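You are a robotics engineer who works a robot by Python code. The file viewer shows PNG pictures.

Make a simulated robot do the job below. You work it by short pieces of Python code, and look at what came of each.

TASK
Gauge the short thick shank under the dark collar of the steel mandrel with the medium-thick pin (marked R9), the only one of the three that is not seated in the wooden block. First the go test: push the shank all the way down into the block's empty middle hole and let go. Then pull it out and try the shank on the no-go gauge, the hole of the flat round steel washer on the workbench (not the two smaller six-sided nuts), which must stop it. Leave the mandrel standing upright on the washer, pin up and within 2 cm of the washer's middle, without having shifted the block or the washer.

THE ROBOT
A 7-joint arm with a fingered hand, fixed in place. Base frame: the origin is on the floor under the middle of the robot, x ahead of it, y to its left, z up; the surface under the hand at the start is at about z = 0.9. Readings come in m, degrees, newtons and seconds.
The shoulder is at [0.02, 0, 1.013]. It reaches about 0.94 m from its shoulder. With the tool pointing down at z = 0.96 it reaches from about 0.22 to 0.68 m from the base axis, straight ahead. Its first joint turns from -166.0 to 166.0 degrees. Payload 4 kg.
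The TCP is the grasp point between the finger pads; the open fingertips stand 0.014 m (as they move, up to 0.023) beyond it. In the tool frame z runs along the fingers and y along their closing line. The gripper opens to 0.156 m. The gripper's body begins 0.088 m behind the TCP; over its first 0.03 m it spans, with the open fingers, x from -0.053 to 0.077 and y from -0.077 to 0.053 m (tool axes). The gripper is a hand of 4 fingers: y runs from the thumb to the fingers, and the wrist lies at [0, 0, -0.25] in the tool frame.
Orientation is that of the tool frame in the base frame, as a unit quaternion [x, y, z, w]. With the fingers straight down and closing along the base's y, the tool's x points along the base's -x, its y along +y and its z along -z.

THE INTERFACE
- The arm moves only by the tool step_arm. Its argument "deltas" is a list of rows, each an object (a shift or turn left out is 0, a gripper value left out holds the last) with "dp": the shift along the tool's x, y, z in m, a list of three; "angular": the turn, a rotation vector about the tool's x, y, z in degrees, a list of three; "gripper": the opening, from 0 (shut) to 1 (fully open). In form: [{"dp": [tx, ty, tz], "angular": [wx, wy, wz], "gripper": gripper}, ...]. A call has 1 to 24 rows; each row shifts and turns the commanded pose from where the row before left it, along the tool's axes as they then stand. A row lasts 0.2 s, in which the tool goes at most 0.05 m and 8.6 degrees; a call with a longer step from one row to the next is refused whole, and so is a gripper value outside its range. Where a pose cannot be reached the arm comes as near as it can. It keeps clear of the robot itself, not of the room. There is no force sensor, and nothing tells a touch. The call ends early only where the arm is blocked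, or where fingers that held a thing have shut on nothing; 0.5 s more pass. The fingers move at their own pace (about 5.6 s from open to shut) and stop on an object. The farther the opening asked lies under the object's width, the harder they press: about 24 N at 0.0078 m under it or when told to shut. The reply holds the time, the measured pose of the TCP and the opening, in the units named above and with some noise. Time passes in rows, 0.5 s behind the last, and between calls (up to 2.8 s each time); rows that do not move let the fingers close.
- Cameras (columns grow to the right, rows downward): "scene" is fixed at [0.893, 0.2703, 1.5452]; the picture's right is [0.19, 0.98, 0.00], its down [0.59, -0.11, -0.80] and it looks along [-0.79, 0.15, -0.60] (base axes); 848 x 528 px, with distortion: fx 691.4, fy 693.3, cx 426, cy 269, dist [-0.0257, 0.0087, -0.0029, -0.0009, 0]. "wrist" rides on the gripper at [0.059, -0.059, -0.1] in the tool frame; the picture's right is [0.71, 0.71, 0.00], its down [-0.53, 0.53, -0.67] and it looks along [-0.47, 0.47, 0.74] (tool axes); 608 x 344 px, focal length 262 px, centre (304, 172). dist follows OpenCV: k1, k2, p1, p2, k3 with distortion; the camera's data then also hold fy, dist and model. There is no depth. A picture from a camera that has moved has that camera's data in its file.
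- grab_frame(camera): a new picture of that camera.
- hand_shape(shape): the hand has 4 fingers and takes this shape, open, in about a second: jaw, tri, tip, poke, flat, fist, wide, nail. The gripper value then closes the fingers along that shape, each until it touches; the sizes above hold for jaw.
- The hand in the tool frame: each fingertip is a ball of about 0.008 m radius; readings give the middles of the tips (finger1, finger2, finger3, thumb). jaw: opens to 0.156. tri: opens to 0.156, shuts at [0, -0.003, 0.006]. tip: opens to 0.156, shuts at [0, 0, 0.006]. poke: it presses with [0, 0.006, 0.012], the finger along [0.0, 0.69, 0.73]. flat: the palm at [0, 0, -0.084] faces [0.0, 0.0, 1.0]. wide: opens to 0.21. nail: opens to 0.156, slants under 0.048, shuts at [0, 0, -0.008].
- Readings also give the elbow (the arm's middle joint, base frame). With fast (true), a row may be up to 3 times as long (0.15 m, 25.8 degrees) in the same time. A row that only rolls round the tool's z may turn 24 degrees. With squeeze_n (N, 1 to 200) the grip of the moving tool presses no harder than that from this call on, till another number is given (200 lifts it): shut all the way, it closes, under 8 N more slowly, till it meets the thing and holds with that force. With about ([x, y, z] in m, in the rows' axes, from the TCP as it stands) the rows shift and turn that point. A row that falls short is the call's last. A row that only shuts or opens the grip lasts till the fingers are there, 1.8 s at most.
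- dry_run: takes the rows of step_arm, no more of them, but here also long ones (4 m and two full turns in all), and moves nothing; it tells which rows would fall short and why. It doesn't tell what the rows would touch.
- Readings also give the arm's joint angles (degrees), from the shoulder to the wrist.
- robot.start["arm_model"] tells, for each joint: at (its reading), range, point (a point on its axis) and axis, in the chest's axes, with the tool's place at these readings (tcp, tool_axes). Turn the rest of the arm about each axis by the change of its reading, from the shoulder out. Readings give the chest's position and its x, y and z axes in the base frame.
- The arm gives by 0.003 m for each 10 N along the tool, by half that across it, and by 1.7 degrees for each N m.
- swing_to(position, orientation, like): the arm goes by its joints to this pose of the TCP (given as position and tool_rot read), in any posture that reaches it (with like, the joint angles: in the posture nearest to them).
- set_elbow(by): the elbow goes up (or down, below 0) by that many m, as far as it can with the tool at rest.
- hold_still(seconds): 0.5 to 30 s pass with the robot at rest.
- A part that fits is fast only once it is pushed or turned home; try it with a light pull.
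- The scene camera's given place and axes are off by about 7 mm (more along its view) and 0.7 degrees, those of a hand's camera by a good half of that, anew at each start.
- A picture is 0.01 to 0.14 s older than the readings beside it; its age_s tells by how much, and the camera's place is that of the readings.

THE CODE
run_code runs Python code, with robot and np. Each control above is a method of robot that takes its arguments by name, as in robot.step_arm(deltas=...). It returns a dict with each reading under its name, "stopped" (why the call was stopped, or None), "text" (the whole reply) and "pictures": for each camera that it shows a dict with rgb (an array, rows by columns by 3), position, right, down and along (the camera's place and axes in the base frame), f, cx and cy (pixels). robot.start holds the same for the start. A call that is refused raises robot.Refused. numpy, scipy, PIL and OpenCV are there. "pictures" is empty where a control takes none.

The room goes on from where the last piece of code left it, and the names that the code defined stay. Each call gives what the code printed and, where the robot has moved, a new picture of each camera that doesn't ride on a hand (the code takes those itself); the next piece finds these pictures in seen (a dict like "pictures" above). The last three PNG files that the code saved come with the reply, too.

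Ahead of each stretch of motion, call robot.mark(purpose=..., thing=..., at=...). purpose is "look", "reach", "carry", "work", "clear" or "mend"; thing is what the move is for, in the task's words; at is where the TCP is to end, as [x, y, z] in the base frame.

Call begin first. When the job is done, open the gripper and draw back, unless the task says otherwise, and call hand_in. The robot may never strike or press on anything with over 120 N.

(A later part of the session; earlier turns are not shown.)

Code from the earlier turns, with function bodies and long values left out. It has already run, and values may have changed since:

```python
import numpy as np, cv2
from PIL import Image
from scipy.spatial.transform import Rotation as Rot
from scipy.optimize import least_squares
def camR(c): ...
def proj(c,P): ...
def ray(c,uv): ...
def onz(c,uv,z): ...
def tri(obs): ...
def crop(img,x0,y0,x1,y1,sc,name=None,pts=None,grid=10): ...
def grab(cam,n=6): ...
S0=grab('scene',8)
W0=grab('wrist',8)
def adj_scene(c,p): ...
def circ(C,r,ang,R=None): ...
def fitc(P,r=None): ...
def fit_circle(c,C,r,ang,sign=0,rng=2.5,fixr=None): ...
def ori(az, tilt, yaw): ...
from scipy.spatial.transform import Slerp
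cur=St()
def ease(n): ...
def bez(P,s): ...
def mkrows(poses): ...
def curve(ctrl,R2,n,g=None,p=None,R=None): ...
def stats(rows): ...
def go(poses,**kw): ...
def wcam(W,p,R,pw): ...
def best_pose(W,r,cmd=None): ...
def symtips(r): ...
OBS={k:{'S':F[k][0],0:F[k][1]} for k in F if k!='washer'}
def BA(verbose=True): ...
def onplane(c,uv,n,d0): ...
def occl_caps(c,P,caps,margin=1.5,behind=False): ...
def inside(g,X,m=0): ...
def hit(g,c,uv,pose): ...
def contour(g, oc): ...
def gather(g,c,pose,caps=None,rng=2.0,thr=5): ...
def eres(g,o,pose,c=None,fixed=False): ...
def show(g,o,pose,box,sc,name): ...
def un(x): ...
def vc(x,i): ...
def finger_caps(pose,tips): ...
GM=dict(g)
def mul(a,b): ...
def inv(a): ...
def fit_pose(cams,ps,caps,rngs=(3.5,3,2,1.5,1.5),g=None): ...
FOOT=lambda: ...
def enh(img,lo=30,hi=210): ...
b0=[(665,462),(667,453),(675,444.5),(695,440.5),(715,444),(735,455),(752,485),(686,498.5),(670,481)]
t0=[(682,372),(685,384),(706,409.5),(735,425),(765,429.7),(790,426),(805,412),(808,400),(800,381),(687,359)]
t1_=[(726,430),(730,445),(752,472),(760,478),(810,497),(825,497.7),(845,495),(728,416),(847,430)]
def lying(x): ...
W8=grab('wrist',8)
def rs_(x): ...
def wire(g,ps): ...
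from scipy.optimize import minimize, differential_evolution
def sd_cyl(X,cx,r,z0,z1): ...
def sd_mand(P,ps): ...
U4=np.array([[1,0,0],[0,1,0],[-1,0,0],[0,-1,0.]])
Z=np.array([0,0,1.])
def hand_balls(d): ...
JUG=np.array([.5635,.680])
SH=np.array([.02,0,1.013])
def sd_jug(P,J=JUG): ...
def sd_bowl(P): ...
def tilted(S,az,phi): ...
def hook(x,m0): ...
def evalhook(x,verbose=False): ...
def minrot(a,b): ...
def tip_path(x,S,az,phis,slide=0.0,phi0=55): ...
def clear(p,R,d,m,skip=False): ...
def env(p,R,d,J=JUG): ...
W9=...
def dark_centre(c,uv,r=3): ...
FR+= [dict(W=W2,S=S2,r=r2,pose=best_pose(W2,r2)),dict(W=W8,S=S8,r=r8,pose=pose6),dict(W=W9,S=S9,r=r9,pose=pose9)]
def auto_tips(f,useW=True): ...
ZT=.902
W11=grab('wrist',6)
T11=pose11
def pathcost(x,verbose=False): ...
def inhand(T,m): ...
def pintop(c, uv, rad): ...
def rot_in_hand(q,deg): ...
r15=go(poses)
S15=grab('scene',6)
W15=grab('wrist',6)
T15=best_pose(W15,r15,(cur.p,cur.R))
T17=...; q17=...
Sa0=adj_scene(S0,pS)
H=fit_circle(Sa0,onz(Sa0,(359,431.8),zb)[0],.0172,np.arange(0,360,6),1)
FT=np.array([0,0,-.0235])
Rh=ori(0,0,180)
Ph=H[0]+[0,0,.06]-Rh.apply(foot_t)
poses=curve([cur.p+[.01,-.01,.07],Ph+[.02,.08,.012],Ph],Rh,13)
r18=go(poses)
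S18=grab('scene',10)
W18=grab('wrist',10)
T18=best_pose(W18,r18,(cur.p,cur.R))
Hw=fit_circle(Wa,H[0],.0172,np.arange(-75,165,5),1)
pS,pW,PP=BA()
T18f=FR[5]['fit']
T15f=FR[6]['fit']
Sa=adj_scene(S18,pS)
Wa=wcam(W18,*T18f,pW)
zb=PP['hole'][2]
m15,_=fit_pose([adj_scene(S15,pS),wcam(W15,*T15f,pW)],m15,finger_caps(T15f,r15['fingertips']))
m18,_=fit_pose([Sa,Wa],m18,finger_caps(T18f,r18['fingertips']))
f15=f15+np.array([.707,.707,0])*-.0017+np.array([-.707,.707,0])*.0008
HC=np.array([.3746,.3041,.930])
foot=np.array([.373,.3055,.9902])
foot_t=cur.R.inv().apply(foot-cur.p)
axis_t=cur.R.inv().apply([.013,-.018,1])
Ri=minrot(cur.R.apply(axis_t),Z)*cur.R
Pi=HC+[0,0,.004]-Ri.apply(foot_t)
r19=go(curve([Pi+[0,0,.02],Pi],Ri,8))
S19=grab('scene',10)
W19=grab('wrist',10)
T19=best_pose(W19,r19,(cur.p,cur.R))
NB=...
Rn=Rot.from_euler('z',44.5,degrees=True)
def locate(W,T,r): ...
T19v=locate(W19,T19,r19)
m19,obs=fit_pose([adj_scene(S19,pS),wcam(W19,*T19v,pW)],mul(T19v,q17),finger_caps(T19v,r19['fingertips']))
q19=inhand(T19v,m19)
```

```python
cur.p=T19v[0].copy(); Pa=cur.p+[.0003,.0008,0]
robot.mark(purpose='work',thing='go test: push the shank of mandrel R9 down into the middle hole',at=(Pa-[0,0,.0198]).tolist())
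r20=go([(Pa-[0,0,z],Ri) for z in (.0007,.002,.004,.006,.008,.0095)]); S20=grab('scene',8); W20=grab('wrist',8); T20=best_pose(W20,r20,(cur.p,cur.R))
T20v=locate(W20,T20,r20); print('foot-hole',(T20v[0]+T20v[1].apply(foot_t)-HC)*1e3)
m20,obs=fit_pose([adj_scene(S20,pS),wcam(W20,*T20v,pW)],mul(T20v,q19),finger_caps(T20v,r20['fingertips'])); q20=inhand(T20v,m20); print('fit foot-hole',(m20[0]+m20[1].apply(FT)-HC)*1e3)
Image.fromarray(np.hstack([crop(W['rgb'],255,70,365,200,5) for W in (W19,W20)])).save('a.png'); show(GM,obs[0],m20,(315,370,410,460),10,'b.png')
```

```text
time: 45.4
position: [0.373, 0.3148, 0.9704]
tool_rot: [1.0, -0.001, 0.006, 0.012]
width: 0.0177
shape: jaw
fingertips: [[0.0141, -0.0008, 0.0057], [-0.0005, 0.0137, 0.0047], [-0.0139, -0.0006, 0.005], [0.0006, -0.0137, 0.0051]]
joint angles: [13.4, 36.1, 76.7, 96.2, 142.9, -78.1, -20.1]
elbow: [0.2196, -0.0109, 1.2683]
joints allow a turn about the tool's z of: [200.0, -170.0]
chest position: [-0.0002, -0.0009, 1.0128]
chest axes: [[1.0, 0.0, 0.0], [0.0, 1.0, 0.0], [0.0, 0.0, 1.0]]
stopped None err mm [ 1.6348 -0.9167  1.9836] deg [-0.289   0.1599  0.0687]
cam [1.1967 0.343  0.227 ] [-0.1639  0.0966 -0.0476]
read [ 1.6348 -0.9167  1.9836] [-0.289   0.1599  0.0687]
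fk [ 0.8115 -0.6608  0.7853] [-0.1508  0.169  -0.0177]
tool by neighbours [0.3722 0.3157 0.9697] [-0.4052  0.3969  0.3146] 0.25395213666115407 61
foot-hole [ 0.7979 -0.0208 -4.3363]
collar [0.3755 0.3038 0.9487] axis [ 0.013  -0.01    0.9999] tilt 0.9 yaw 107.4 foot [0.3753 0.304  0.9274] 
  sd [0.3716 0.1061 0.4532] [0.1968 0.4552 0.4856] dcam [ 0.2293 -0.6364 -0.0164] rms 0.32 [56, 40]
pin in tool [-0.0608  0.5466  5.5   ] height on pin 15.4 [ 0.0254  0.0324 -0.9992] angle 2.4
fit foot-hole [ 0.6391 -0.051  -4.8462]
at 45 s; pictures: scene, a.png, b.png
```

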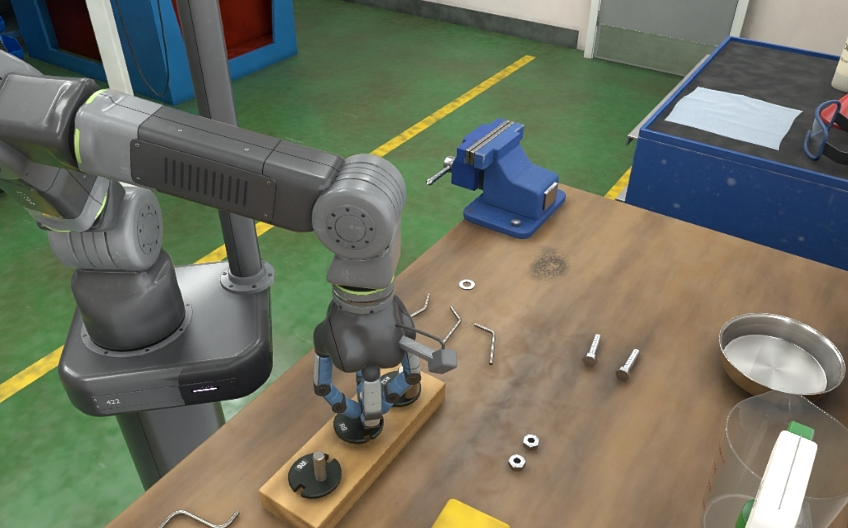

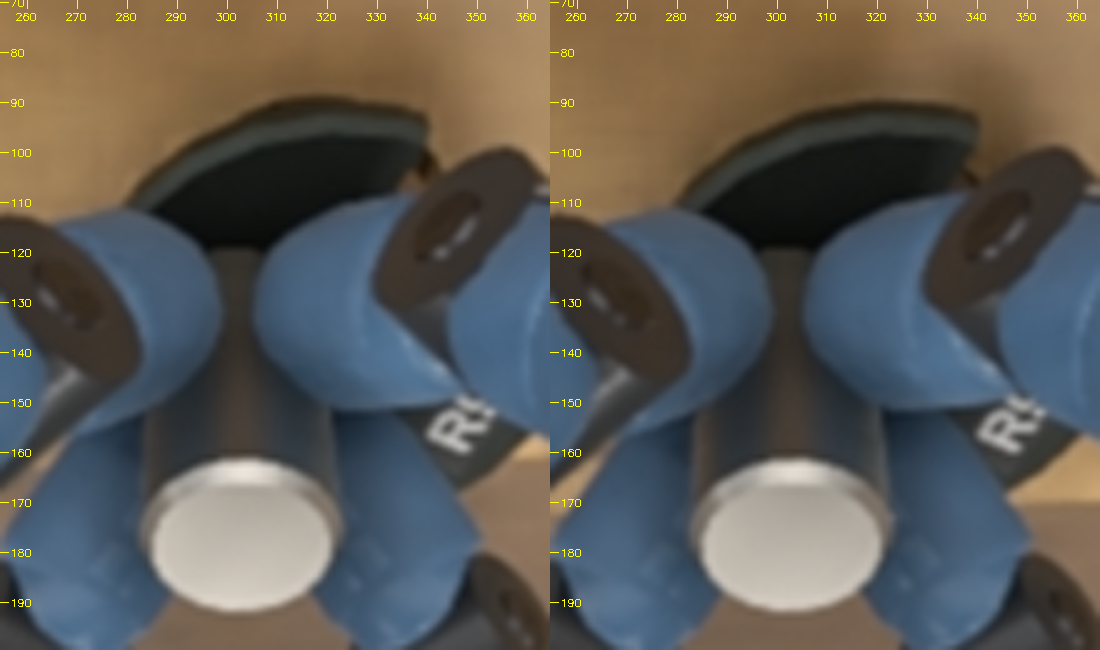

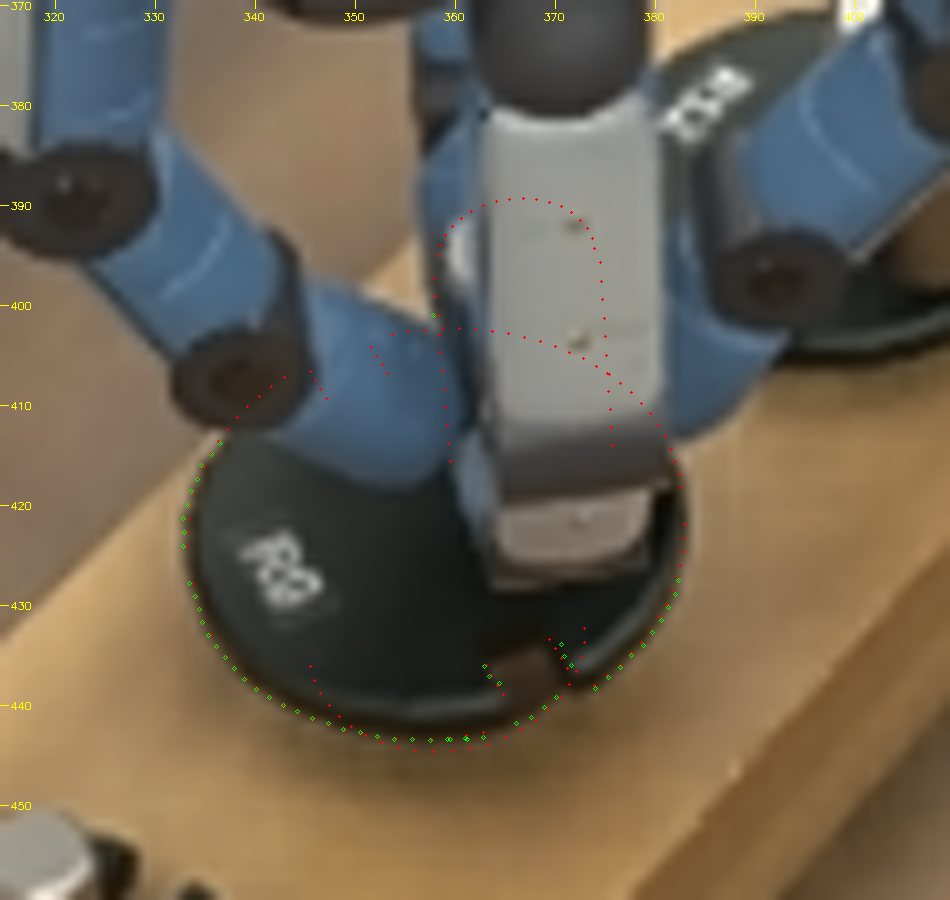

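```python
cur.p=T20v[0].copy(); Pa=cur.p+[-.0007,0,0]
robot.mark(purpose='work',thing='go test: push the shank of mandrel R9 down into the middle hole',at=(Pa-[0,0,.0125]).tolist())
r21=go([(Pa-[0,0,z],Ri) for z in (.0015,.004,.007,.0095,.0115,.013,.014)]); S21=grab('scene',8); W21=grab('wrist',8); T21=best_pose(W21,r21,(cur.p,cur.R))
T21v=locate(W21,T21,r21); print('foot-hole',(T21v[0]+T21v[1].apply(foot_t)-HC)*1e3)
m21,obs=fit_pose([adj_scene(S21,pS),wcam(W21,*T21v,pW)],mul(T21v,q19),finger_caps(T21v,r21['fingertips'])); q21=inhand(T21v,m21); print('fit foot-hole',(m21[0]+m21[1].apply(FT)-HC)*1e3)
Image.fromarray(np.hstack([crop(W['rgb'],255,70,365,200,5) for W in (W20,W21)])).save('a.png'); show(GM,obs[0],m21,(315,370,410,460),10,'b.png')
```

```text
time: 46.9
position: [0.3723, 0.3137, 0.9576]
tool_rot: [1.0, -0.002, 0.006, 0.011]
width: 0.018
shape: jaw
fingertips: [[0.0141, -0.0008, 0.0057], [-0.0005, 0.0137, 0.0047], [-0.0135, 0.0002, 0.0038], [0.0006, -0.0137, 0.0051]]
joint angles: [13.3, 36.6, 76.1, 97.5, 142.2, -76.6, -19.5]
elbow: [0.2255, -0.0102, 1.2678]
joints allow a turn about the tool's z of: [200.0, -170.0]
chest position: [-0.0002, -0.0009, 1.0128]
chest axes: [[1.0, 0.0, 0.0001], [0.0, 1.0, 0.0], [-0.0001, 0.0, 1.0]]
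stopped None err mm [ 0.8257 -2.0021  1.8704] deg [-0.1736  0.1586 -0.0451]
cam [0.5283 0.6641 3.825 ] [-0.087   0.0895 -0.0207]
read [ 0.8257 -2.0021  1.8704] [-0.1736  0.1586 -0.0451]
fk [ 0.2617 -1.0362  2.0513] [-0.1202  0.1055 -0.0595]
tool by neighbours [0.3718 0.3152 0.9586] [-0.231   0.2513  0.3065] 0.266637422284739 54
foot-hole [  0.4153  -0.5062 -15.4613]
collar [0.3752 0.3033 0.9379] axis [0.0035 0.0039 1.    ] tilt 0.3 yaw 107.8 foot [0.3751 0.3032 0.9167] 
  sd [0.3652 0.1154 0.4481] [0.1851 0.4018 0.3858] dcam [ 0.2091 -0.3563  0.0651] rms 0.34 [48, 48]
pin in tool [-0.2171  0.3795  5.5   ] height on pin 15.3 [ 0.0163  0.0172 -0.9997] angle 1.4
fit foot-hole [  0.5354  -0.9354 -15.6012]
at 47 s; pictures: scene, a.png, b.png
```

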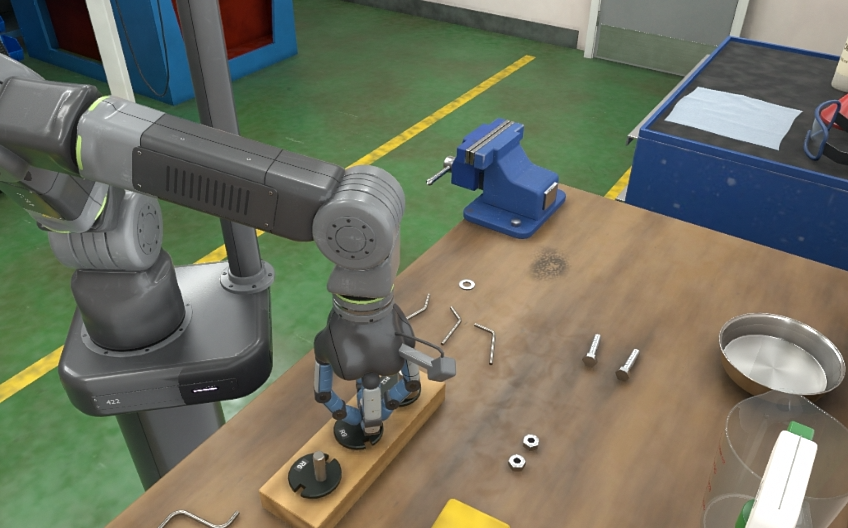

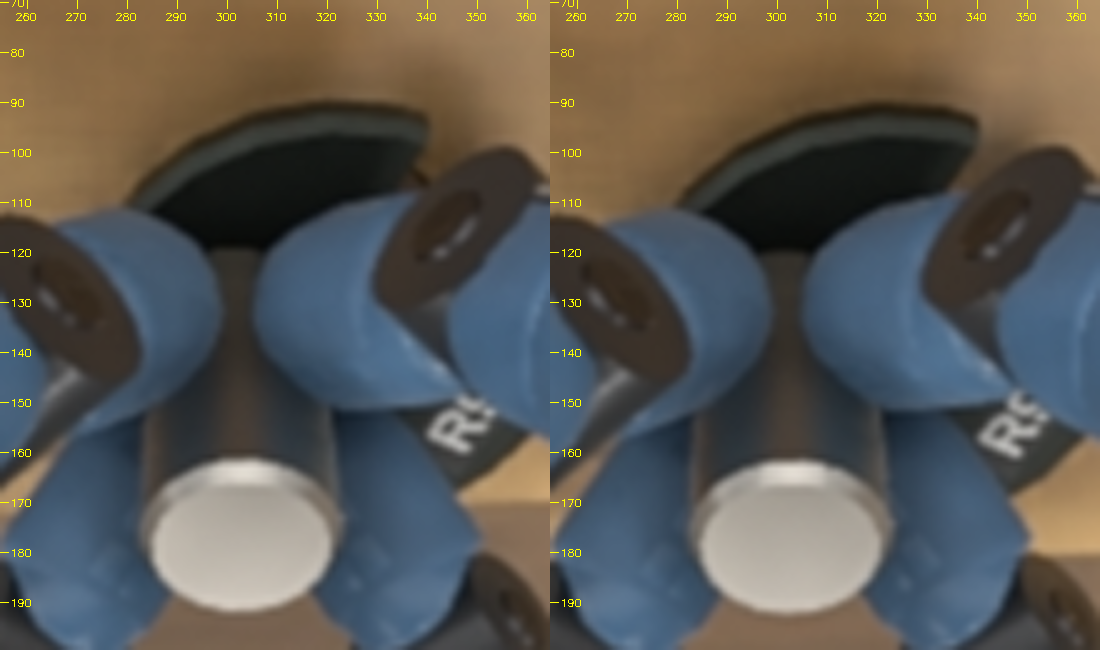

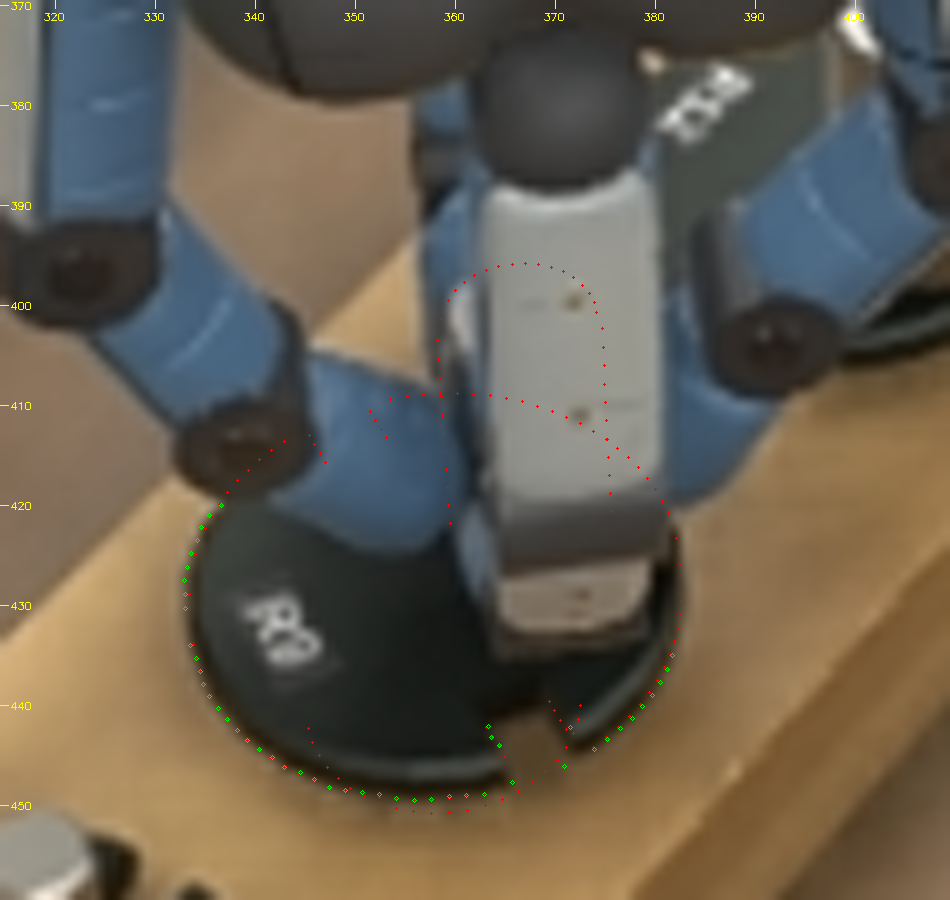

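```python
robot.mark(purpose='clear',thing='go test: let go of mandrel R9 in the middle hole',at=cur.p.tolist())
r22=go([(cur.p,cur.R,.22)]); S22=grab('scene',8); W22=grab('wrist',8); T22=best_pose(W22,r22,(cur.p,cur.R))
T22v=locate(W22,T22,r22)
m22,obs=fit_pose([adj_scene(S22,pS),wcam(W22,*T22v,pW)],m21,finger_caps(T22v,r22['fingertips'])); q22=inhand(T22v,m22)
print('block moved?',np.abs(S22['fl']-S0['fl'])[470:528,250:330].max())
def enh2(img,box):
    x0,y0,x1,y1=box; c=img[y0:y1,x0:x1]; lo,hi=np.percentile(c,2),np.percentile(c,98); return np.clip((img-lo)*255/(hi-lo),0,255).astype(np.uint8)
def hp(img,s=6,k=4): return np.clip(img*.6+40+k*(img-cv2.GaussianBlur(img,(0,0),s)),0,255).astype(np.uint8)
crop(hp(W0['fl']),150,200,330,344,6,'a.png'); crop(hp(W8['fl'],6,2),430,0,608,240,5,'b.png'); crop(hp(W9['fl'],6,2),400,0,608,344,3,'c.png');
```

```text
time: 48.5
position: [0.3719, 0.3133, 0.9528]
tool_rot: [1.0, -0.002, 0.006, 0.012]
width: 0.034
shape: jaw
fingertips: [[0.0252, 0.0001, 0.0061], [-0.0004, 0.0238, 0.0066], [-0.0241, 0.0007, 0.0061], [0.0002, -0.0252, 0.0065]]
joint angles: [13.1, 36.8, 75.7, 97.8, 141.9, -76.2, -19.4]
elbow: [0.2268, -0.0111, 1.2655]
joints allow a turn about the tool's z of: [200.0, -170.0]
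chest position: [-0.0002, -0.0009, 1.0128]
chest axes: [[1.0, 0.0, 0.0], [0.0, 1.0, 0.0], [0.0, 0.0, 1.0]]
stopped None err mm [ 0.4257 -2.4021 -2.9296] deg [-0.2882  0.1588 -0.0459]
cam [ 0.704  -1.0497 -0.4525] [-0.1238  0.0732 -0.0704]
read [ 0.4257 -2.4021 -2.9296] [-0.2882  0.1588 -0.0459]
fk [ 0.7975 -1.4494 -2.0248] [-0.239   0.0693 -0.0233]
tool by neighbours [0.3706 0.3153 0.9534] [-1.5438  1.2629 -0.5729] 0.1532655232921537 15
collar [0.3741 0.3029 0.9365] axis [ 0.011  -0.0058  0.9999] tilt 0.7 yaw 108.7 foot [0.3739 0.3031 0.9153] 
  sd [0.3738 0.1292 0.4445] [0.1851 0.3453 0.9407] dcam [ 0.1655 -0.4895 -0.1812] rms 0.27 [37, 60]
pin in tool [-0.2394  1.0326  5.5   ] height on pin 11.2 [ 0.0241  0.0285 -0.9993] angle 2.1
block moved? 21.125
at 49 s; pictures: scene, a.png, b.png, c.png
```

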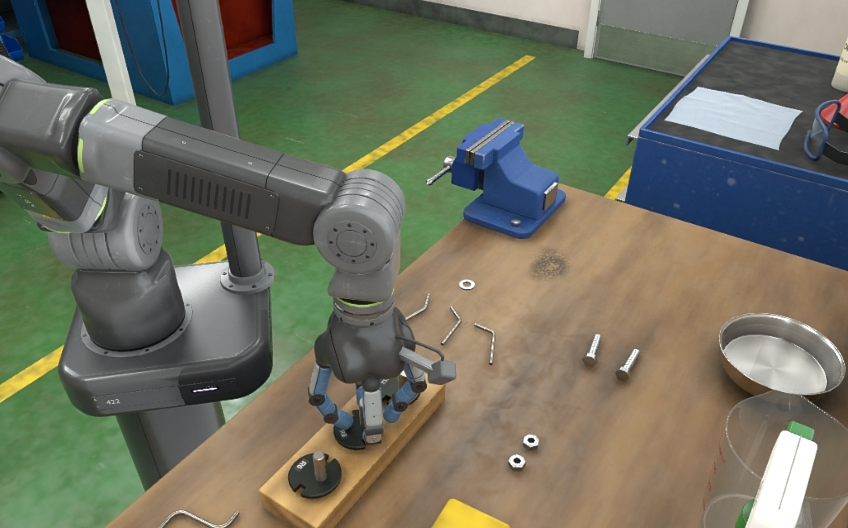

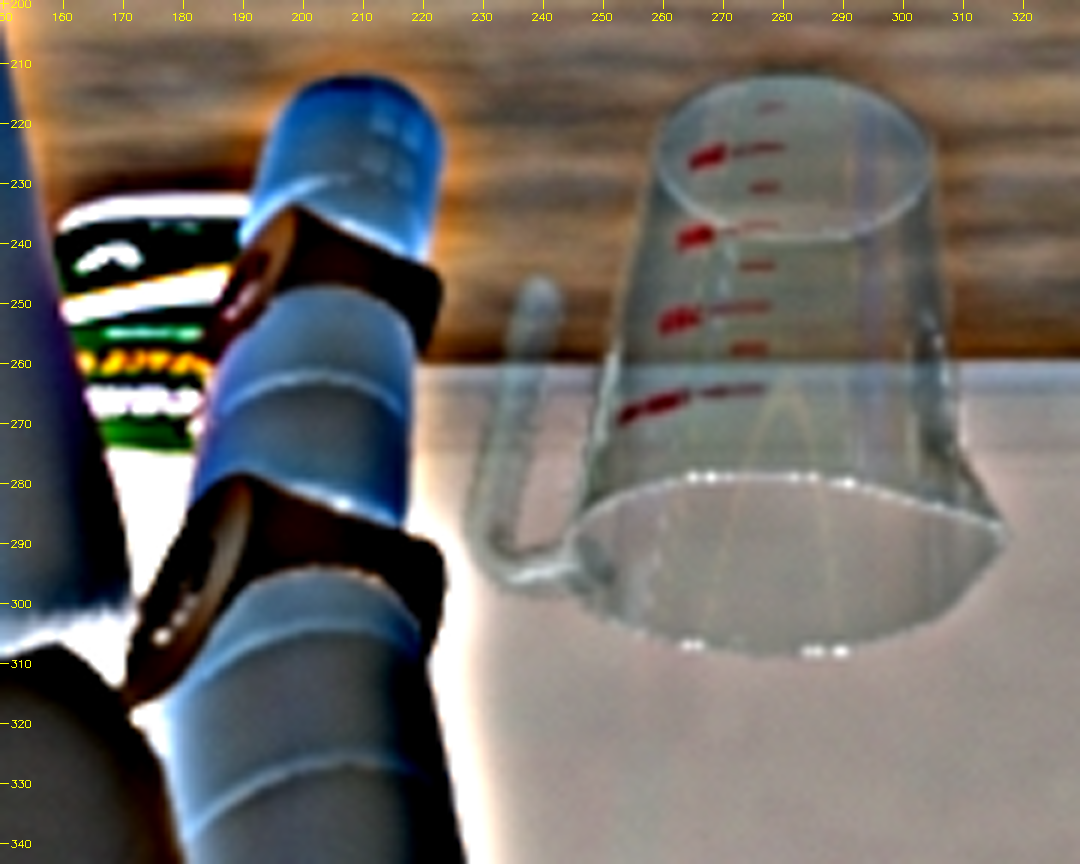

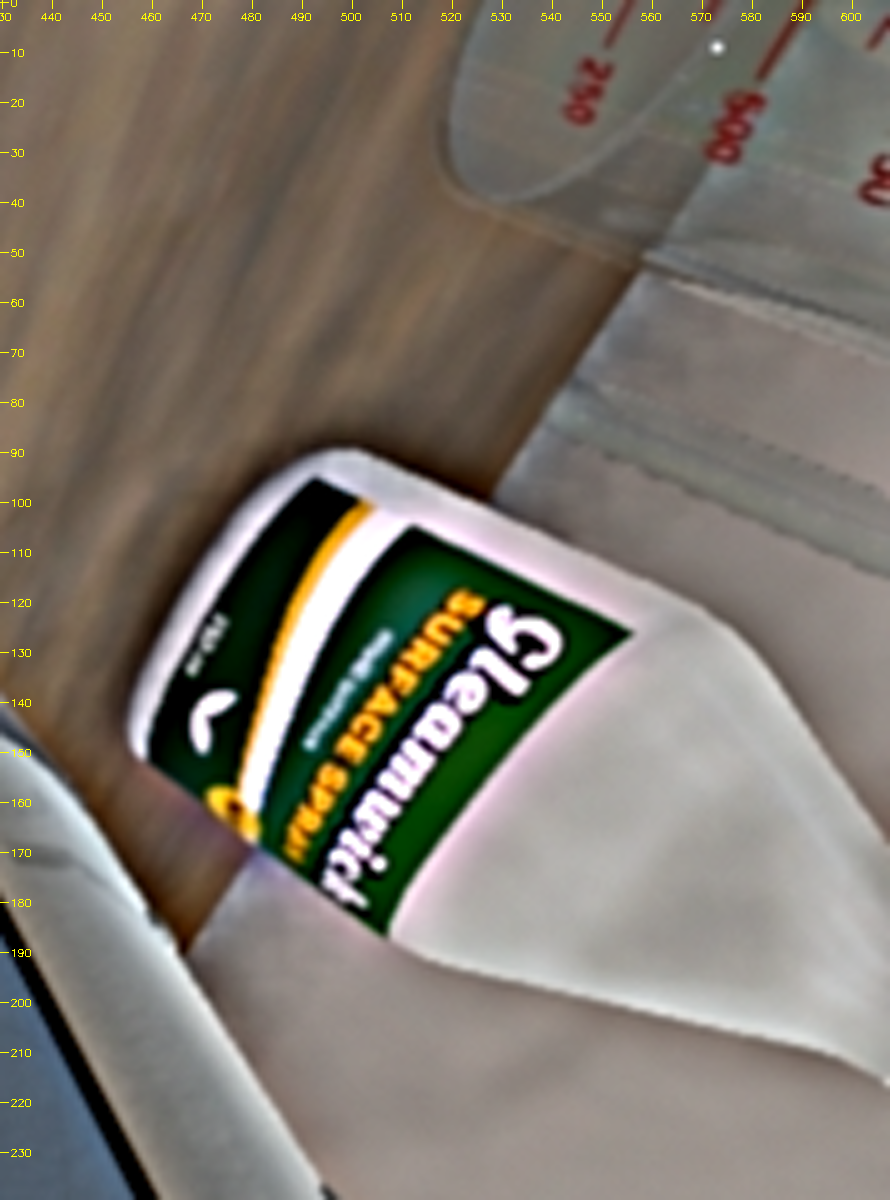

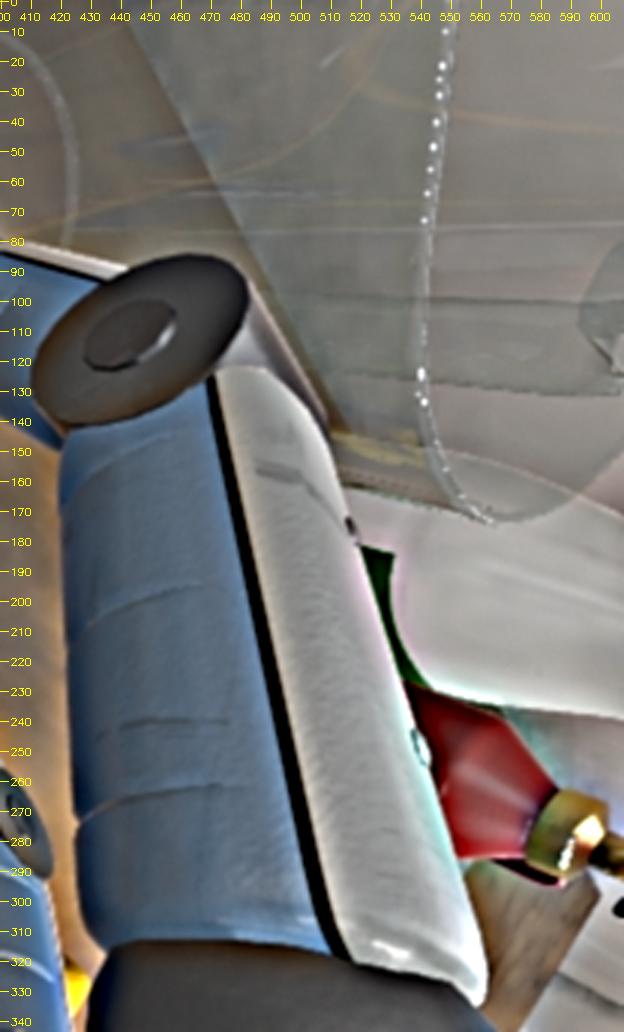

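```python
Sa0=adj_scene(S0,pS); cams={i:wcam(f['W'],*f['fit'],pW) for i,f in enumerate(FR)}
print('spout0',tri([(Sa0,(731,336.5)),(cams[0],(317.5,288))]))
print('handle top0',tri([(Sa0,(751,458)),(cams[0],(234,296))]),'root',tri([(Sa0,(748,432)),(cams[0],(248,294))]))
# rim height from both views
tw=[(245,288),(252,282.5),(266,278.8),(282,278.6),(291,279.8),(250,300),(265,306.7),(285,308),(297,306)]
for z in (1.04,1.045,1.05): print(z,fitc(onz(Sa0,t0,z))[0],fitc(onz(cams[0],tw,z))[0],fitc(onz(Sa0,t1_,z))[0])
print('bottom0',fitc(onz(Sa0,b0,.905))[0])
# handle now: vertical bar seen from W8 and W9
def vplane(c,a,b):
    d=ray(c,[a,b]); n=np.cross(*d); n/=np.linalg.norm(n); return n,n@c['position']
n1,d1=vplane(cams[3],(550,83),(605,106)); n2,d2=vplane(cams[4],(510,112),(590,116))
for z in (.95,1.0,1.03): 
    h=np.linalg.solve([n1,n2,Z],[d1,d2,z]); print('handle',h,np.linalg.norm(h[:2]-JUG),np.degrees(np.arctan2(*(h[:2]-JUG)[::-1])))
# bottle: mid plane x+y=const
for cst in (1.235,1.245): 
    n=np.array([1,1,0])/2**.5
    print(cst,'body',onplane(cams[3],[(498,89),(530,100),(565,117),(580,131),(606,168),(608,217),(510,191)],n,cst/2**.5),'\nhead',onplane(Sa0,[(802,424),(800,436),(778,508),(745,505)],n,cst/2**.5))
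W11c=wcam(W11,*T11,pW); print(onz(W11c,[(560,150),(566,165),(585,182),(606,192),(562,130)],ZT))
# finger joints when fully open
St0=dict(Sa0); p,R=FR[0]['fit']; St0['position']=R.inv().apply(Sa0['position']-p); St0['right'],St0['down'],St0['along']=R.inv().apply(camR(Sa0))
print(onplane(St0,[(390,149.5),(380,176),(510.5,139),(518,163),(412,111)],np.array([1.,0,0]),-.0095))
```

```text
spout0 (array([0.4208, 0.7046, 1.0457]), [array([ 0.4, -0.5]), array([-0.2, -0.3])])
handle top0 (array([0.564 , 0.6411, 1.0352]), [array([-0.8,  0.7]), array([0.3, 0.4])]) root (array([0.5378, 0.6532, 1.0367]), [array([-1.4,  1.2]), array([0.6, 0.8])])
1.04 [0.4828 0.6829 0.0593] [0.4947 0.6846 0.0593] [0.5593 0.6868 0.0594]
1.045 [0.4869 0.6788 0.0587] [0.4856 0.6771 0.0578] [0.5626 0.6826 0.0588]
1.05 [0.4909 0.6747 0.0581] [0.4766 0.6695 0.0563] [0.5659 0.6785 0.0582]
bottom0 [0.4883 0.6782 0.0467]
handle [0.6437 0.6335 0.95  ] 0.0926639490526614 -30.08765938080691
handle [0.6468 0.6336 1.    ] 0.09532121988809468 -29.10371653612294
handle [0.6487 0.6337 1.03  ] 0.09692848278190731 -28.53934358862783
1.235 body [[0.6383 0.5967 0.904 ]
 [0.6356 0.5994 0.9491]
 [0.6365 0.5985 0.993 ]
 [0.6412 0.5938 1.0139]
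 [0.6567 0.5783 1.0548]
 [0.6875 0.5475 1.0874]
 [0.7189 0.5161 0.9972]] 
head [[0.5999 0.6351 1.1243]
 [0.6155 0.6195 1.1321]
 [0.6652 0.5698 1.1265]
 [0.5073 0.7277 0.8585]]
1.245 body [[0.6448 0.6002 0.8998]
 [0.6421 0.6029 0.9456]
 [0.643  0.602  0.9903]
 [0.6478 0.5972 1.0116]
 [0.6636 0.5814 1.0532]
 [0.6949 0.5501 1.0864]
 [0.7269 0.5181 0.9946]] 
head [[0.5592 0.6858 1.0663]
 [0.577  0.668  1.0752]
 [0.6337 0.6113 1.0688]
 [0.4538 0.7912 0.7635]]
[[0.6303 0.573  0.902 ]
 [0.634  0.5599 0.902 ]
 [0.6482 0.5403 0.902 ]
 [0.6654 0.5246 0.902 ]
 [0.6332 0.5868 0.902 ]]
[[-0.0095 -0.0703 -0.0489]
 [-0.0095 -0.0826 -0.0169]
 [-0.0095  0.0692 -0.0491]
 [-0.0095  0.081  -0.0173]
 [-0.0095 -0.0453 -0.0924]]
at 49 s; pictures: none, as the robot has not moved
```

```python
JUG=np.array([.563,.6815]); JUG0=np.array([.4875,.678]); ZR=1.046
dd=[.014,.027,.086]; KN=np.array([.043,-.095])
def fjoints(d):
    if d<=.0863:
        return np.array([[d,.0058],[np.interp(d,dd,[.0327,.0455,.082]),np.interp(d,dd,[-.0125,-.014,-.017])]+np.array([.003,0])*np.sin(np.pi*np.clip((d-.027)/.059,0,1)),[np.interp(d,dd,[.0478,.0565,.070]),np.interp(d,dd,[-.0414,-.0425,-.049])]+np.array([.005,0])*np.sin(np.pi*np.clip((d-.027)/.059,0,1)),KN])
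    J=fjoints(.0863)-KN; a=np.arcsin((d-KN[0])/np.linalg.norm(J[0]))-np.arctan2(*J[0]); return KN+J@np.array([[np.cos(a),-np.sin(a)],[np.sin(a),np.cos(a)]])
FRAD=np.array([.0083,.0093,.012,.0105,.0105,.014,.012,.012,.012,.016])
def fballs(i,d):
    t,a,b,k=[U4[i]*j[0]+Z*j[1] for j in fjoints(d)]
    return np.array([t,(t+a)/2,a,(2*a+b)/3,(a+2*b)/3,b,(3*b+k)/4,(b+k)/2,(b+3*k)/4,k])
BODY=np.array([[0,0,-.114]]+[[.028*np.cos(a),.028*np.sin(a),-.11] for a in np.arange(8)*np.pi/4]+[[0,0,-.15],[0,0,-.19],[0,0,-.25],[.064,-.064,-.108],[.04,-.04,-.12]]); BR=np.array([.03]+[.025]*8+[.045,.042,.055,.026,.015])
def sd_seg(P,a,b):
    a=np.array(a);b=np.array(b);t=np.clip((P-a)@(b-a)/((b-a)@(b-a)),0,1); return np.linalg.norm(P-a-t[:,None]*(b-a),axis=1)
def sd_body(P,J):
    z=np.clip((P[:,2]-ZT)/.144,0,1); a=np.linalg.norm(P[:,:2]-J,axis=1)-(.048+.011*z); b=P[:,2]-ZR
    return np.where(b>0,np.hypot(np.maximum(a,0),b),a)
def sd_extra(P,J):
    u=np.array([np.cos(np.radians(-29.5)),np.sin(np.radians(-29.5))]); q=lambda r,z:np.r_[J+r*u,z]
    return np.minimum.reduce([sd_seg(P,q(.055,1.03),q(.09,1.033))-.011,sd_seg(P,q(.096,1.028),q(.092,.945))-.012,sd_seg(P,q(-.061,1.036),q(-.046,1.01))-.012])
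def sd_bottle(P):
    a=sd_seg(P[:,:2],[.655,.577],[.70,.537])-.031; b=sd_seg(P[:,:2],[.635,.59],[.70,.545])-.02
    return np.minimum(np.hypot(np.maximum(a,0),np.maximum(P[:,2]-1.06,0)),np.hypot(np.maximum(b,0),np.maximum(np.abs(P[:,2]-1.14)-.05,0)))
def allballs(p,R,ds):
    return p+R.apply(np.vstack([fballs(i,ds[i]) for i in range(4)]+[BODY])),np.r_[np.tile(FRAD,4),BR]
def jclear(p,R,ds,J=None):
    J=JUG if J is None else J; P,r=allballs(p,R,ds); b=sd_body(P,J)-r
    return dict(fing=b[:40].min(),palm=b[40:].min(),extra=(sd_extra(P,J)-r).min(),bottle=(sd_bottle(P)-r).min(),wall=((1.352-P[:,0]-P[:,1])/2**.5-r).min(),table=(P[:,2]-r).min()-ZT,bowl=(sd_bowl(P)-r).min(),reach=.69-np.linalg.norm(p-R.apply(Z)*.25-SH))
def touch(p,R,dmax,J=None):
    J=JUG if J is None else J; out=[]
    for i in range(4):
        for d in np.arange(dmax,.02,-.0005):
            P=p+R.apply(fballs(i,d)); s=np.minimum(sd_body(P,J),sd_extra(P,J))-FRAD
            if s.min()<0: break
        k=s.argmin(); out.append((round(d*1e3,1),int(k),int(np.degrees(np.arctan2(*(P[k,:2]-J)[::-1]))),round((ZR-P[k,2])*1e3)))
    return out
def jpose(A,th,f,h):
    R=ori(A,th,A+135); u=np.array([np.cos(np.radians(A)),np.sin(np.radians(A))]); return np.r_[JUG-f*u,ZR-h],R
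fm=lambda d:' '.join('%s %.0f'%(k,v*1e3) for k,v in d.items())
for A in (60,68):
  for th in (50,56,62):
    for f in (0,.006,.012):
      for h in (.05,.058):
        p,R=jpose(A,th,f,h); print(A,th,f,h,'|',fm(jclear(p,R,[.0863]*4)),'|',[tuple(map(float,t)) for t in touch(p,R,.1)][:2])
```

```text
60 50 0 0.05 | fing -5 palm 7 extra 3 bottle 31 wall 10 table 35 bowl 134 reach -8 | [(92.5, 2.0, -8.0, -10.0), (74.0, 0.0, -59.0, 94.0)]
60 50 0 0.058 | fing -8 palm 2 extra -3 bottle 31 wall 10 table 27 bowl 134 reach -6 | [(98.5, 2.0, -9.0, -6.0), (73.5, 0.0, -59.0, 102.0)]
60 50 0.006 0.05 | fing -6 palm 11 extra 0 bottle 32 wall 16 table 35 bowl 136 reach -2 | [(93.5, 2.0, -13.0, -10.0), (70.5, 0.0, -63.0, 92.0)]
60 50 0.006 0.058 | fing -10 palm 8 extra -6 bottle 32 wall 16 table 27 bowl 136 reach -0 | [(100.0, 2.0, -14.0, -7.0), (69.5, 0.0, -63.0, 99.0)]
60 50 0.012 0.05 | fing -7 palm 17 extra -4 bottle 32 wall 21 table 35 bowl 139 reach 4 | [(94.5, 2.0, -18.0, -11.0), (66.5, 0.0, -68.0, 90.0)]
60 50 0.012 0.058 | fing -12 palm 13 extra -9 bottle 32 wall 21 table 27 bowl 138 reach 6 | [(100.0, 2.0, -19.0, -7.0), (65.5, 0.0, -68.0, 97.0)]
60 56 0 0.05 | fing -4 palm 8 extra 1 bottle 31 wall 14 table 32 bowl 132 reach 12 | [(91.5, 2.0, -13.0, -11.0), (76.5, 0.0, -55.0, 98.0)]
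60 56 0 0.058 | fing -10 palm 6 extra -6 bottle 31 wall 14 table 24 bowl 132 reach 13 | [(99.0, 2.0, -14.0, -9.0), (75.5, 0.0, -55.0, 106.0)]
60 56 0.006 0.05 | fing -4 palm 14 extra -2 bottle 31 wall 20 table 32 bowl 134 reach 17 | [(92.0, 2.0, -18.0, -11.0), (73.0, 0.0, -60.0, 96.0)]
60 56 0.006 0.058 | fing -12 palm 10 extra -8 bottle 31 wall 20 table 24 bowl 134 reach 19 | [(100.0, 2.0, -20.0, -9.0), (72.5, 0.0, -60.0, 104.0)]
60 56 0.012 0.05 | fing -6 palm 19 extra -5 bottle 32 wall 26 table 32 bowl 136 reach 23 | [(92.0, 2.0, -24.0, -11.0), (69.0, 0.0, -65.0, 94.0)]
60 56 0.012 0.058 | fing -13 palm 14 extra -12 bottle 32 wall 26 table 24 bowl 136 reach 25 | [(100.0, 2.0, -25.0, -9.0), (68.5, 0.0, -65.0, 101.0)]
60 62 0 0.05 | fing -3 palm 11 extra -1 bottle 31 wall 19 table 29 bowl 130 reach 28 | [(90.0, 2.0, -18.0, -12.0), (78.5, 0.0, -50.0, 102.0)]
60 62 0 0.058 | fing -11 palm 6 extra -7 bottle 31 wall 19 table 21 bowl 130 reach 30 | [(98.5, 2.0, -20.0, -10.0), (78.0, 0.0, -50.0, 109.0)]
60 62 0.006 0.05 | fing -3 palm 16 extra -3 bottle 31 wall 25 table 29 bowl 132 reach 34 | [(90.0, 2.0, -24.0, -12.0), (75.5, 0.0, -55.0, 100.0)]
60 62 0.006 0.058 | fing -11 palm 11 extra -11 bottle 31 wall 25 table 21 bowl 132 reach 35 | [(99.0, 2.0, -26.0, -10.0), (75.0, 0.0, -55.0, 108.0)]
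60 62 0.012 0.05 | fing -4 palm 20 extra -5 bottle 32 wall 31 table 29 bowl 134 reach 40 | [(90.5, 1.0, -20.0, -8.0), (72.0, 0.0, -61.0, 98.0)]
60 62 0.012 0.058 | fing -11 palm 16 extra -12 bottle 32 wall 31 table 21 bowl 134 reach 41 | [(99.0, 2.0, -31.0, -10.0), (71.5, 0.0, -61.0, 105.0)]
68 50 0 0.05 | fing -5 palm 7 extra -1 bottle 25 wall 4 table 35 bowl 142 reach -15 | [(92.5, 2.0, 0.0, -10.0), (74.0, 0.0, -51.0, 94.0)]
68 50 0 0.058 | fing -8 palm 2 extra -8 bottle 25 wall 4 table 27 bowl 142 reach -13 | [(98.5, 2.0, -1.0, -6.0), (73.5, 0.0, -51.0, 102.0)]
68 50 0.006 0.05 | fing -6 palm 11 extra -5 bottle 24 wall 9 table 35 bowl 145 reach -9 | [(93.5, 2.0, -5.0, -10.0), (70.5, 0.0, -55.0, 92.0)]
68 50 0.006 0.058 | fing -10 palm 8 extra -11 bottle 24 wall 9 table 27 bowl 145 reach -8 | [(100.0, 2.0, -6.0, -7.0), (69.5, 0.0, -55.0, 99.0)]
68 50 0.012 0.05 | fing -7 palm 17 extra -8 bottle 23 wall 15 table 35 bowl 148 reach -4 | [(94.5, 2.0, -10.0, -11.0), (66.5, 0.0, -60.0, 90.0)]
68 50 0.012 0.058 | fing -12 palm 13 extra -15 bottle 23 wall 15 table 27 bowl 148 reach -2 | [(100.0, 2.0, -11.0, -7.0), (65.5, 0.0, -60.0, 97.0)]
68 56 0 0.05 | fing -4 palm 8 extra -3 bottle 25 wall 8 table 32 bowl 139 reach 4 | [(91.5, 2.0, -5.0, -11.0), (76.5, 0.0, -47.0, 98.0)]
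68 56 0 0.058 | fing -10 palm 6 extra -10 bottle 25 wall 8 table 24 bowl 139 reach 5 | [(99.0, 2.0, -6.0, -9.0), (75.5, 0.0, -47.0, 106.0)]
68 56 0.006 0.05 | fing -4 palm 14 extra -6 bottle 24 wall 14 table 32 bowl 142 reach 9 | [(92.0, 2.0, -10.0, -11.0), (73.0, 0.0, -52.0, 96.0)]
68 56 0.006 0.058 | fing -12 palm 10 extra -13 bottle 24 wall 14 table 24 bowl 142 reach 11 | [(100.0, 2.0, -12.0, -9.0), (72.5, 0.0, -52.0, 104.0)]
68 56 0.012 0.05 | fing -6 palm 19 extra -6 bottle 24 wall 19 table 32 bowl 145 reach 15 | [(92.0, 2.0, -16.0, -11.0), (69.0, 0.0, -57.0, 94.0)]
68 56 0.012 0.058 | fing -13 palm 14 extra -14 bottle 24 wall 19 table 24 bowl 145 reach 16 | [(100.0, 2.0, -17.0, -9.0), (68.5, 0.0, -57.0, 101.0)]
68 62 0 0.05 | fing -3 palm 11 extra -4 bottle 26 wall 13 table 29 bowl 136 reach 20 | [(90.0, 2.0, -10.0, -12.0), (78.5, 0.0, -42.0, 102.0)]
68 62 0 0.058 | fing -11 palm 6 extra -12 bottle 26 wall 13 table 21 bowl 136 reach 21 | [(98.5, 2.0, -12.0, -10.0), (78.0, 0.0, -42.0, 109.0)]
68 62 0.006 0.05 | fing -3 palm 16 extra -5 bottle 25 wall 18 table 29 bowl 139 reach 25 | [(90.0, 2.0, -16.0, -12.0), (75.5, 0.0, -47.0, 100.0)]
68 62 0.006 0.058 | fing -11 palm 11 extra -12 bottle 25 wall 18 table 21 bowl 139 reach 26 | [(99.0, 2.0, -18.0, -10.0), (75.0, 0.0, -47.0, 108.0)]
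68 62 0.012 0.05 | fing -4 palm 20 extra -6 bottle 24 wall 24 table 29 bowl 142 reach 31 | [(90.5, 1.0, -12.0, -8.0), (72.0, 0.0, -53.0, 98.0)]
68 62 0.012 0.058 | fing -11 palm 16 extra -13 bottle 24 wall 24 table 21 bowl 142 reach 32 | [(99.0, 2.0, -23.0, -10.0), (71.5, 0.0, -53.0, 105.0)]
at 49 s; pictures: none, as the robot has not moved
```

```python
def tpose(A,th,h,f=0,J=None):
    J=JUG if J is None else J; R=ori(A,th,A+180); u=np.array([np.cos(np.radians(A)),np.sin(np.radians(A))]); return np.r_[J-f*u,ZR-h]-R.apply(Z)*.0058,R
for A in (22,26,30,34):
  for h in (.02,.03,.04):
    for th in np.arange(50,75):
        p,R=tpose(A,th,h)
        if np.linalg.norm(p-R.apply(Z)*.25-SH)<.686: break
    t=touch(p,R,.086); dc=.059-.011*h/.144+.0075
    print(A,th,h,'| open',fm(jclear(p,R,[.115,.086,.115,.086])),'| shut extra %.0f'%(jclear(p,R,[.115,dc,.115,dc])['extra']*1e3),[tuple(map(float,t[i])) for i in (1,3)])
# spout outline
rim=onz(Sa0,[(687,359),(696,350),(705,345.5),(715,341),(724,337.5),(731,336.5),(738,338),(752,345),(765,352.5),(780,362),(792,372)],ZR)[:,:2]-JUG0
print(np.degrees(np.arctan2(rim[:,1],rim[:,0])).round()%360,np.hypot(*rim.T))
```

```text
22 67 0.02 | open fing 3 palm 28 extra 2 bottle 25 wall 34 table 17 bowl 139 reach 4 | shut extra 0 [(65.5, 0.0, -67.0, 20.0), (65.5, 0.0, 111.0, 20.0)]
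22 67 0.03 | open fing 4 palm 24 extra -0 bottle 25 wall 34 table 7 bowl 133 reach 6 | shut extra -2 [(65.0, 0.0, -67.0, 30.0), (86.0, 5.0, 147.0, 9.0)]
22 66 0.04 | open fing 6 palm 21 extra 0 bottle 25 wall 34 table -2 bowl 127 reach 5 | shut extra -1 [(64.0, 0.0, -68.0, 40.0), (68.5, 5.0, 146.0, 18.0)]
26 63 0.02 | open fing 10 palm 29 extra 3 bottle 21 wall 34 table 21 bowl 139 reach 5 | shut extra -0 [(65.5, 0.0, -63.0, 20.0), (66.0, 3.0, 137.0, 5.0)]
26 62 0.03 | open fing 12 palm 24 extra -1 bottle 21 wall 32 table 13 bowl 133 reach 4 | shut extra -3 [(65.0, 0.0, -64.0, 30.0), (86.0, 5.0, 150.0, 4.0)]
26 62 0.04 | open fing 13 palm 20 extra -2 bottle 21 wall 32 table 3 bowl 126 reach 6 | shut extra -3 [(64.0, 0.0, -64.0, 40.0), (86.0, 5.0, 150.0, 14.0)]
30 60 0.02 | open fing 13 palm 30 extra 3 bottle 18 wall 27 table 25 bowl 139 reach 5 | shut extra -3 [(65.5, 0.0, -59.0, 20.0), (73.0, 3.0, 140.0, 4.0)]
30 59 0.03 | open fing 11 palm 24 extra -1 bottle 18 wall 25 table 16 bowl 132 reach 5 | shut extra -4 [(65.0, 0.0, -59.0, 30.0), (86.0, 5.0, 153.0, 2.0)]
30 59 0.04 | open fing 12 palm 19 extra -2 bottle 18 wall 25 table 6 bowl 126 reach 6 | shut extra -4 [(64.0, 0.0, -60.0, 40.0), (86.0, 5.0, 153.0, 12.0)]
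34 58 0.02 | open fing 13 palm 31 extra 2 bottle 16 wall 23 table 28 bowl 137 reach 6 | shut extra -5 [(65.5, 0.0, -56.0, 20.0), (78.5, 3.0, 144.0, 3.0)]
34 57 0.03 | open fing 11 palm 24 extra -0 bottle 16 wall 21 table 19 bowl 131 reach 5 | shut extra -6 [(65.0, 0.0, -56.0, 30.0), (86.0, 4.0, 150.0, 6.0)]
34 56 0.04 | open fing 11 palm 19 extra -2 bottle 16 wall 19 table 10 bowl 125 reach 4 | shut extra -4 [(64.0, 0.0, -56.0, 40.0), (86.0, 5.0, 156.0, 9.0)]
[221. 202. 189. 176. 165. 159. 153. 141. 127. 111.  95.] [0.0579 0.0584 0.0592 0.0629 0.0681 0.0706 0.0697 0.0637 0.0596 0.0581 0.058 ]
at 49 s; pictures: none, as the robot has not moved
```

```python
def sd_extra(P,J):
    u=np.array([np.cos(np.radians(-29.5)),np.sin(np.radians(-29.5))]); q=lambda r,z:np.r_[J+r*u,z]
    h=np.minimum(sd_seg(P,q(.055,1.03),q(.09,1.033))-.011,sd_seg(P,q(.096,1.028),q(.092,.945))-.012)
    return np.minimum(h,np.linalg.norm(P[:,None,:]-(SPT+np.r_[J,0]),axis=2).min(1))
SPT=np.array([[(.0585-.011*dz/.144+.0125*np.exp(-(a/17.5)**2)*max(0,1-dz/.04)**1.3)*f(np.radians(152+a)) for f in(np.cos,np.sin)]+[ZR-dz] for a in np.arange(-36,37,4) for dz in np.arange(0,.041,.004)])
def tpose(A,th,h,f=0,roll=0,lat=0,J=None):
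    J=JUG if J is None else J; R=ori(A,th,A+180)*Rot.from_euler('z',roll,degrees=True); u=np.array([np.cos(np.radians(A)),np.sin(np.radians(A))]); v=np.array([-u[1],u[0]])
    return np.r_[J-f*u+lat*v,ZR-h]-R.apply(Z)*.0058,R
def tcost(x,verbose=False):
    p,R=tpose(*x); ds=[.115,0,.115,0]
    for i in (1,3):
        d=.066
        for _ in range(3): d-=(sd_body(p+R.apply([U4[i]*d+Z*.0058]),JUG)[0]-.0075)
        ds[i]=float(np.clip(d,.03,.086))
    P,r=allballs(p,R,ds); s=np.minimum(sd_body(P,JUG),sd_extra(P,JUG))-r; s[[10,30]]=(sd_extra(P[[10]],JUG)[0]-.008,1); s[[11,31]]+=.003
    o=jclear(p,R,[.115,.086,.115,.086]); m=dict(shut=s.min(),open=min(o['fing'],o['extra'])-.002,palm=o['palm']-.005,table=o['table']-.007,bottle=o['bottle']-.008,reach=o['reach']+.002,depth=ZR-max(P[10,2],P[30,2])-.008)
    if verbose: print(fm(m),ds,[tuple(map(float,t)) for t in touch(p,R,.086)][1::2])
    return -min(m.values())
for rl in ((-35,-10),(-10,10),(10,30)):
    o=differential_evolution(tcost,[(20,45),(52,80),(.008,.07),(0,.008),rl],seed=2,maxiter=40,popsize=10,polish=False); print(o.x,-o.fun*1e3); tcost(o.x,True)
```

```text
[ 28.6837  70.1253   0.0236   0.008  -10.0792] 4.6776559149929975
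shut 5 open 7 palm 29 table 5 bottle 14 reach 36 depth 5 [0.115, 0.06643201665860228, 0.115, 0.0637826803449161] [(67.0, 0.0, -64.0, 13.0), (64.5, 0.0, 129.0, 34.0)]
[20.0973 66.0586  0.0254  0.0078 -4.0482] 5.764406304029534
shut 6 open 6 palm 28 table 6 bottle 24 reach 6 depth 13 [0.115, 0.06476883382694065, 0.115, 0.06368101785089308] [(65.5, 0.0, -75.0, 21.0), (64.0, 0.0, 118.0, 30.0)]
[20.0115 66.1654  0.0246  0.0076 10.0396] 2.609365214559931
shut 3 open 3 palm 28 table 8 bottle 31 reach 6 depth 6 [0.115, 0.06366735150450314, 0.115, 0.06637878051017487] [(64.0, 0.0, -80.0, 35.0), (67.0, 0.0, 112.0, 14.0)]
at 49 s; pictures: none, as the robot has not moved
```

```python
xj=[20.5,66.5,.024,.005,-4]; tcost(xj,True); Pj,Rj=tpose(*xj)
cur.p=np.array([.3714,.3147,.9543]); Pseat=cur.p.copy(); Rseat=cur.R
PreJ=Pj-Rj.apply(Z)*.10
up=[(cur.p+[0,0,z],cur.R) for z in (.004,.013,.027,.044)]
n=18; sl=Slerp([0,1],Rot.concatenate([cur.R,Rj])); t=np.arange(1,n+1)/n; s=.9*t+1.2*t**2-1.1*t**3
ctrl=[up[-1][0],up[-1][0]+[0,.0,.10],PreJ-Rj.apply(Z)*.08+[0,-.04,0],PreJ]
poses=up+[(bez(ctrl,a),sl(min(1,b))) for a,b in zip(s,ease(n))]
print(stats(mkrows(poses)))
for p,R in poses[3::2]:
    B,r=hand_balls(.025); P=p+R.apply(B); print(p,round((P[:,2]-r).min(),3))
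sh=np.r_[JUG0-JUG,0]
dr=robot.dry_run(deltas=mkrows(poses+[(Pj,Rj),(Pj+sh,Rj)]))['text']; print(dr)
if dr.startswith('every'):
    robot.mark(purpose='mend',thing='measuring jug that the dropped mandrel shifted: put it back',at=Pj.tolist())
    r23=go(poses); r23=robot.hand_shape(shape='tip'); print(r23['text'])
    S23=grab('scene',6); W23=grab('wrist',8); T23=best_pose(W23,r23,(cur.p,cur.R)); Wa=wcam(W23,*T23,pW)
    jp=lambda J:np.vstack([circ([*J,ZT],.048,np.arange(0,360,8)),circ([*J,ZR],.0585,np.arange(0,360,8))])
    crop(W23['rgb'],0,0,608,344,2,'a.png',pts=proj(Wa,jp(JUG)),grid=50); crop(S23['rgb'],250,340,470,528,5,'b.png')
```

```text
shut 5 open 5 palm 26 table 7 bottle 21 reach 6 depth 12 [0.115, 0.06506475827467179, 0.115, 0.0641508336627051] [(65.5, 0.0, -72.0, 20.0), (64.5, 0.0, 116.0, 28.0)]
(np.float64(0.03384650216991496), np.float64(6.060236601001286))
[0.3714 0.3147 0.9983] 0.984
[0.3725 0.3242 1.0285] 1.013
[0.3766 0.3563 1.0548] 1.037
[0.3849 0.4093 1.0732] 1.052
[0.3976 0.4738 1.0823] 1.057
[0.414  0.5374 1.0833] 1.053
[0.4322 0.5889 1.0788] 1.041
[0.4496 0.623  1.0722] 1.029
[0.4625 0.6406 1.0665] 1.019
[0.4674 0.6458 1.0642] 1.015
every row is in reach
fingertips at the last pose, as now bent (base frame): [[0.493, 0.681, 1.045], [0.493, 0.654, 1.024], [0.476, 0.671, 1.0], [0.475, 0.699, 1.021]]
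time: 53.3
position: [0.4706, 0.6461, 1.0652]
tool_rot: [0.819, 0.176, 0.541, -0.077]
width: 0.0343
shape: jaw
fingertips: [[0.0252, 0.0001, 0.0061], [-0.0004, 0.0238, 0.0066], [-0.0254, 0.0003, 0.0068], [0.0002, -0.0252, 0.0065]]
joint angles: [-44.3, 50.7, 45.4, 61.5, 77.6, -61.8, -5.1]
elbow: [0.1964, 0.2068, 1.1988]
joints allow a turn about the tool's z of: [180.0, -160.0]
chest position: [-0.0002, -0.0009, 1.0128]
chest axes: [[1.0, 0.0, 0.0], [0.0, 1.0, 0.0], [0.0, 0.0, 1.0]]
stopped None err mm [3.1639 0.3299 1.0123] deg [-0.1161  0.2396 -0.2602]
time: 54.2
position: [0.4704, 0.646, 1.0651]
tool_rot: [0.819, 0.176, 0.541, -0.077]
width: 0.1484
shape: tip
fingertips: [[0.1083, 0.0005, -0.0054], [0.0005, 0.0838, 0.0061], [-0.1054, -0.0005, -0.0043], [0.0001, -0.0841, 0.0062]]
joint angles: [-44.2, 50.7, 45.5, 61.6, 77.6, -61.8, -5.1]
elbow: [0.1964, 0.2068, 1.1988]
chest position: [-0.0002, -0.0009, 1.0128]
chest axes: [[1.0, 0.0, 0.0], [0.0, 1.0, 0.0], [0.0, 0.0, 1.0]]
cam [ 2.3308 -1.0735  1.6318] [-0.1825  0.1975 -0.2082]
read [2.9639 0.2299 0.9123] [-0.1161  0.2396 -0.2602]
fk [ 1.3721 -0.3991 -0.0622] [-0.1308  0.2884 -0.2068]
at 54 s; pictures: scene, a.png, b.png
```

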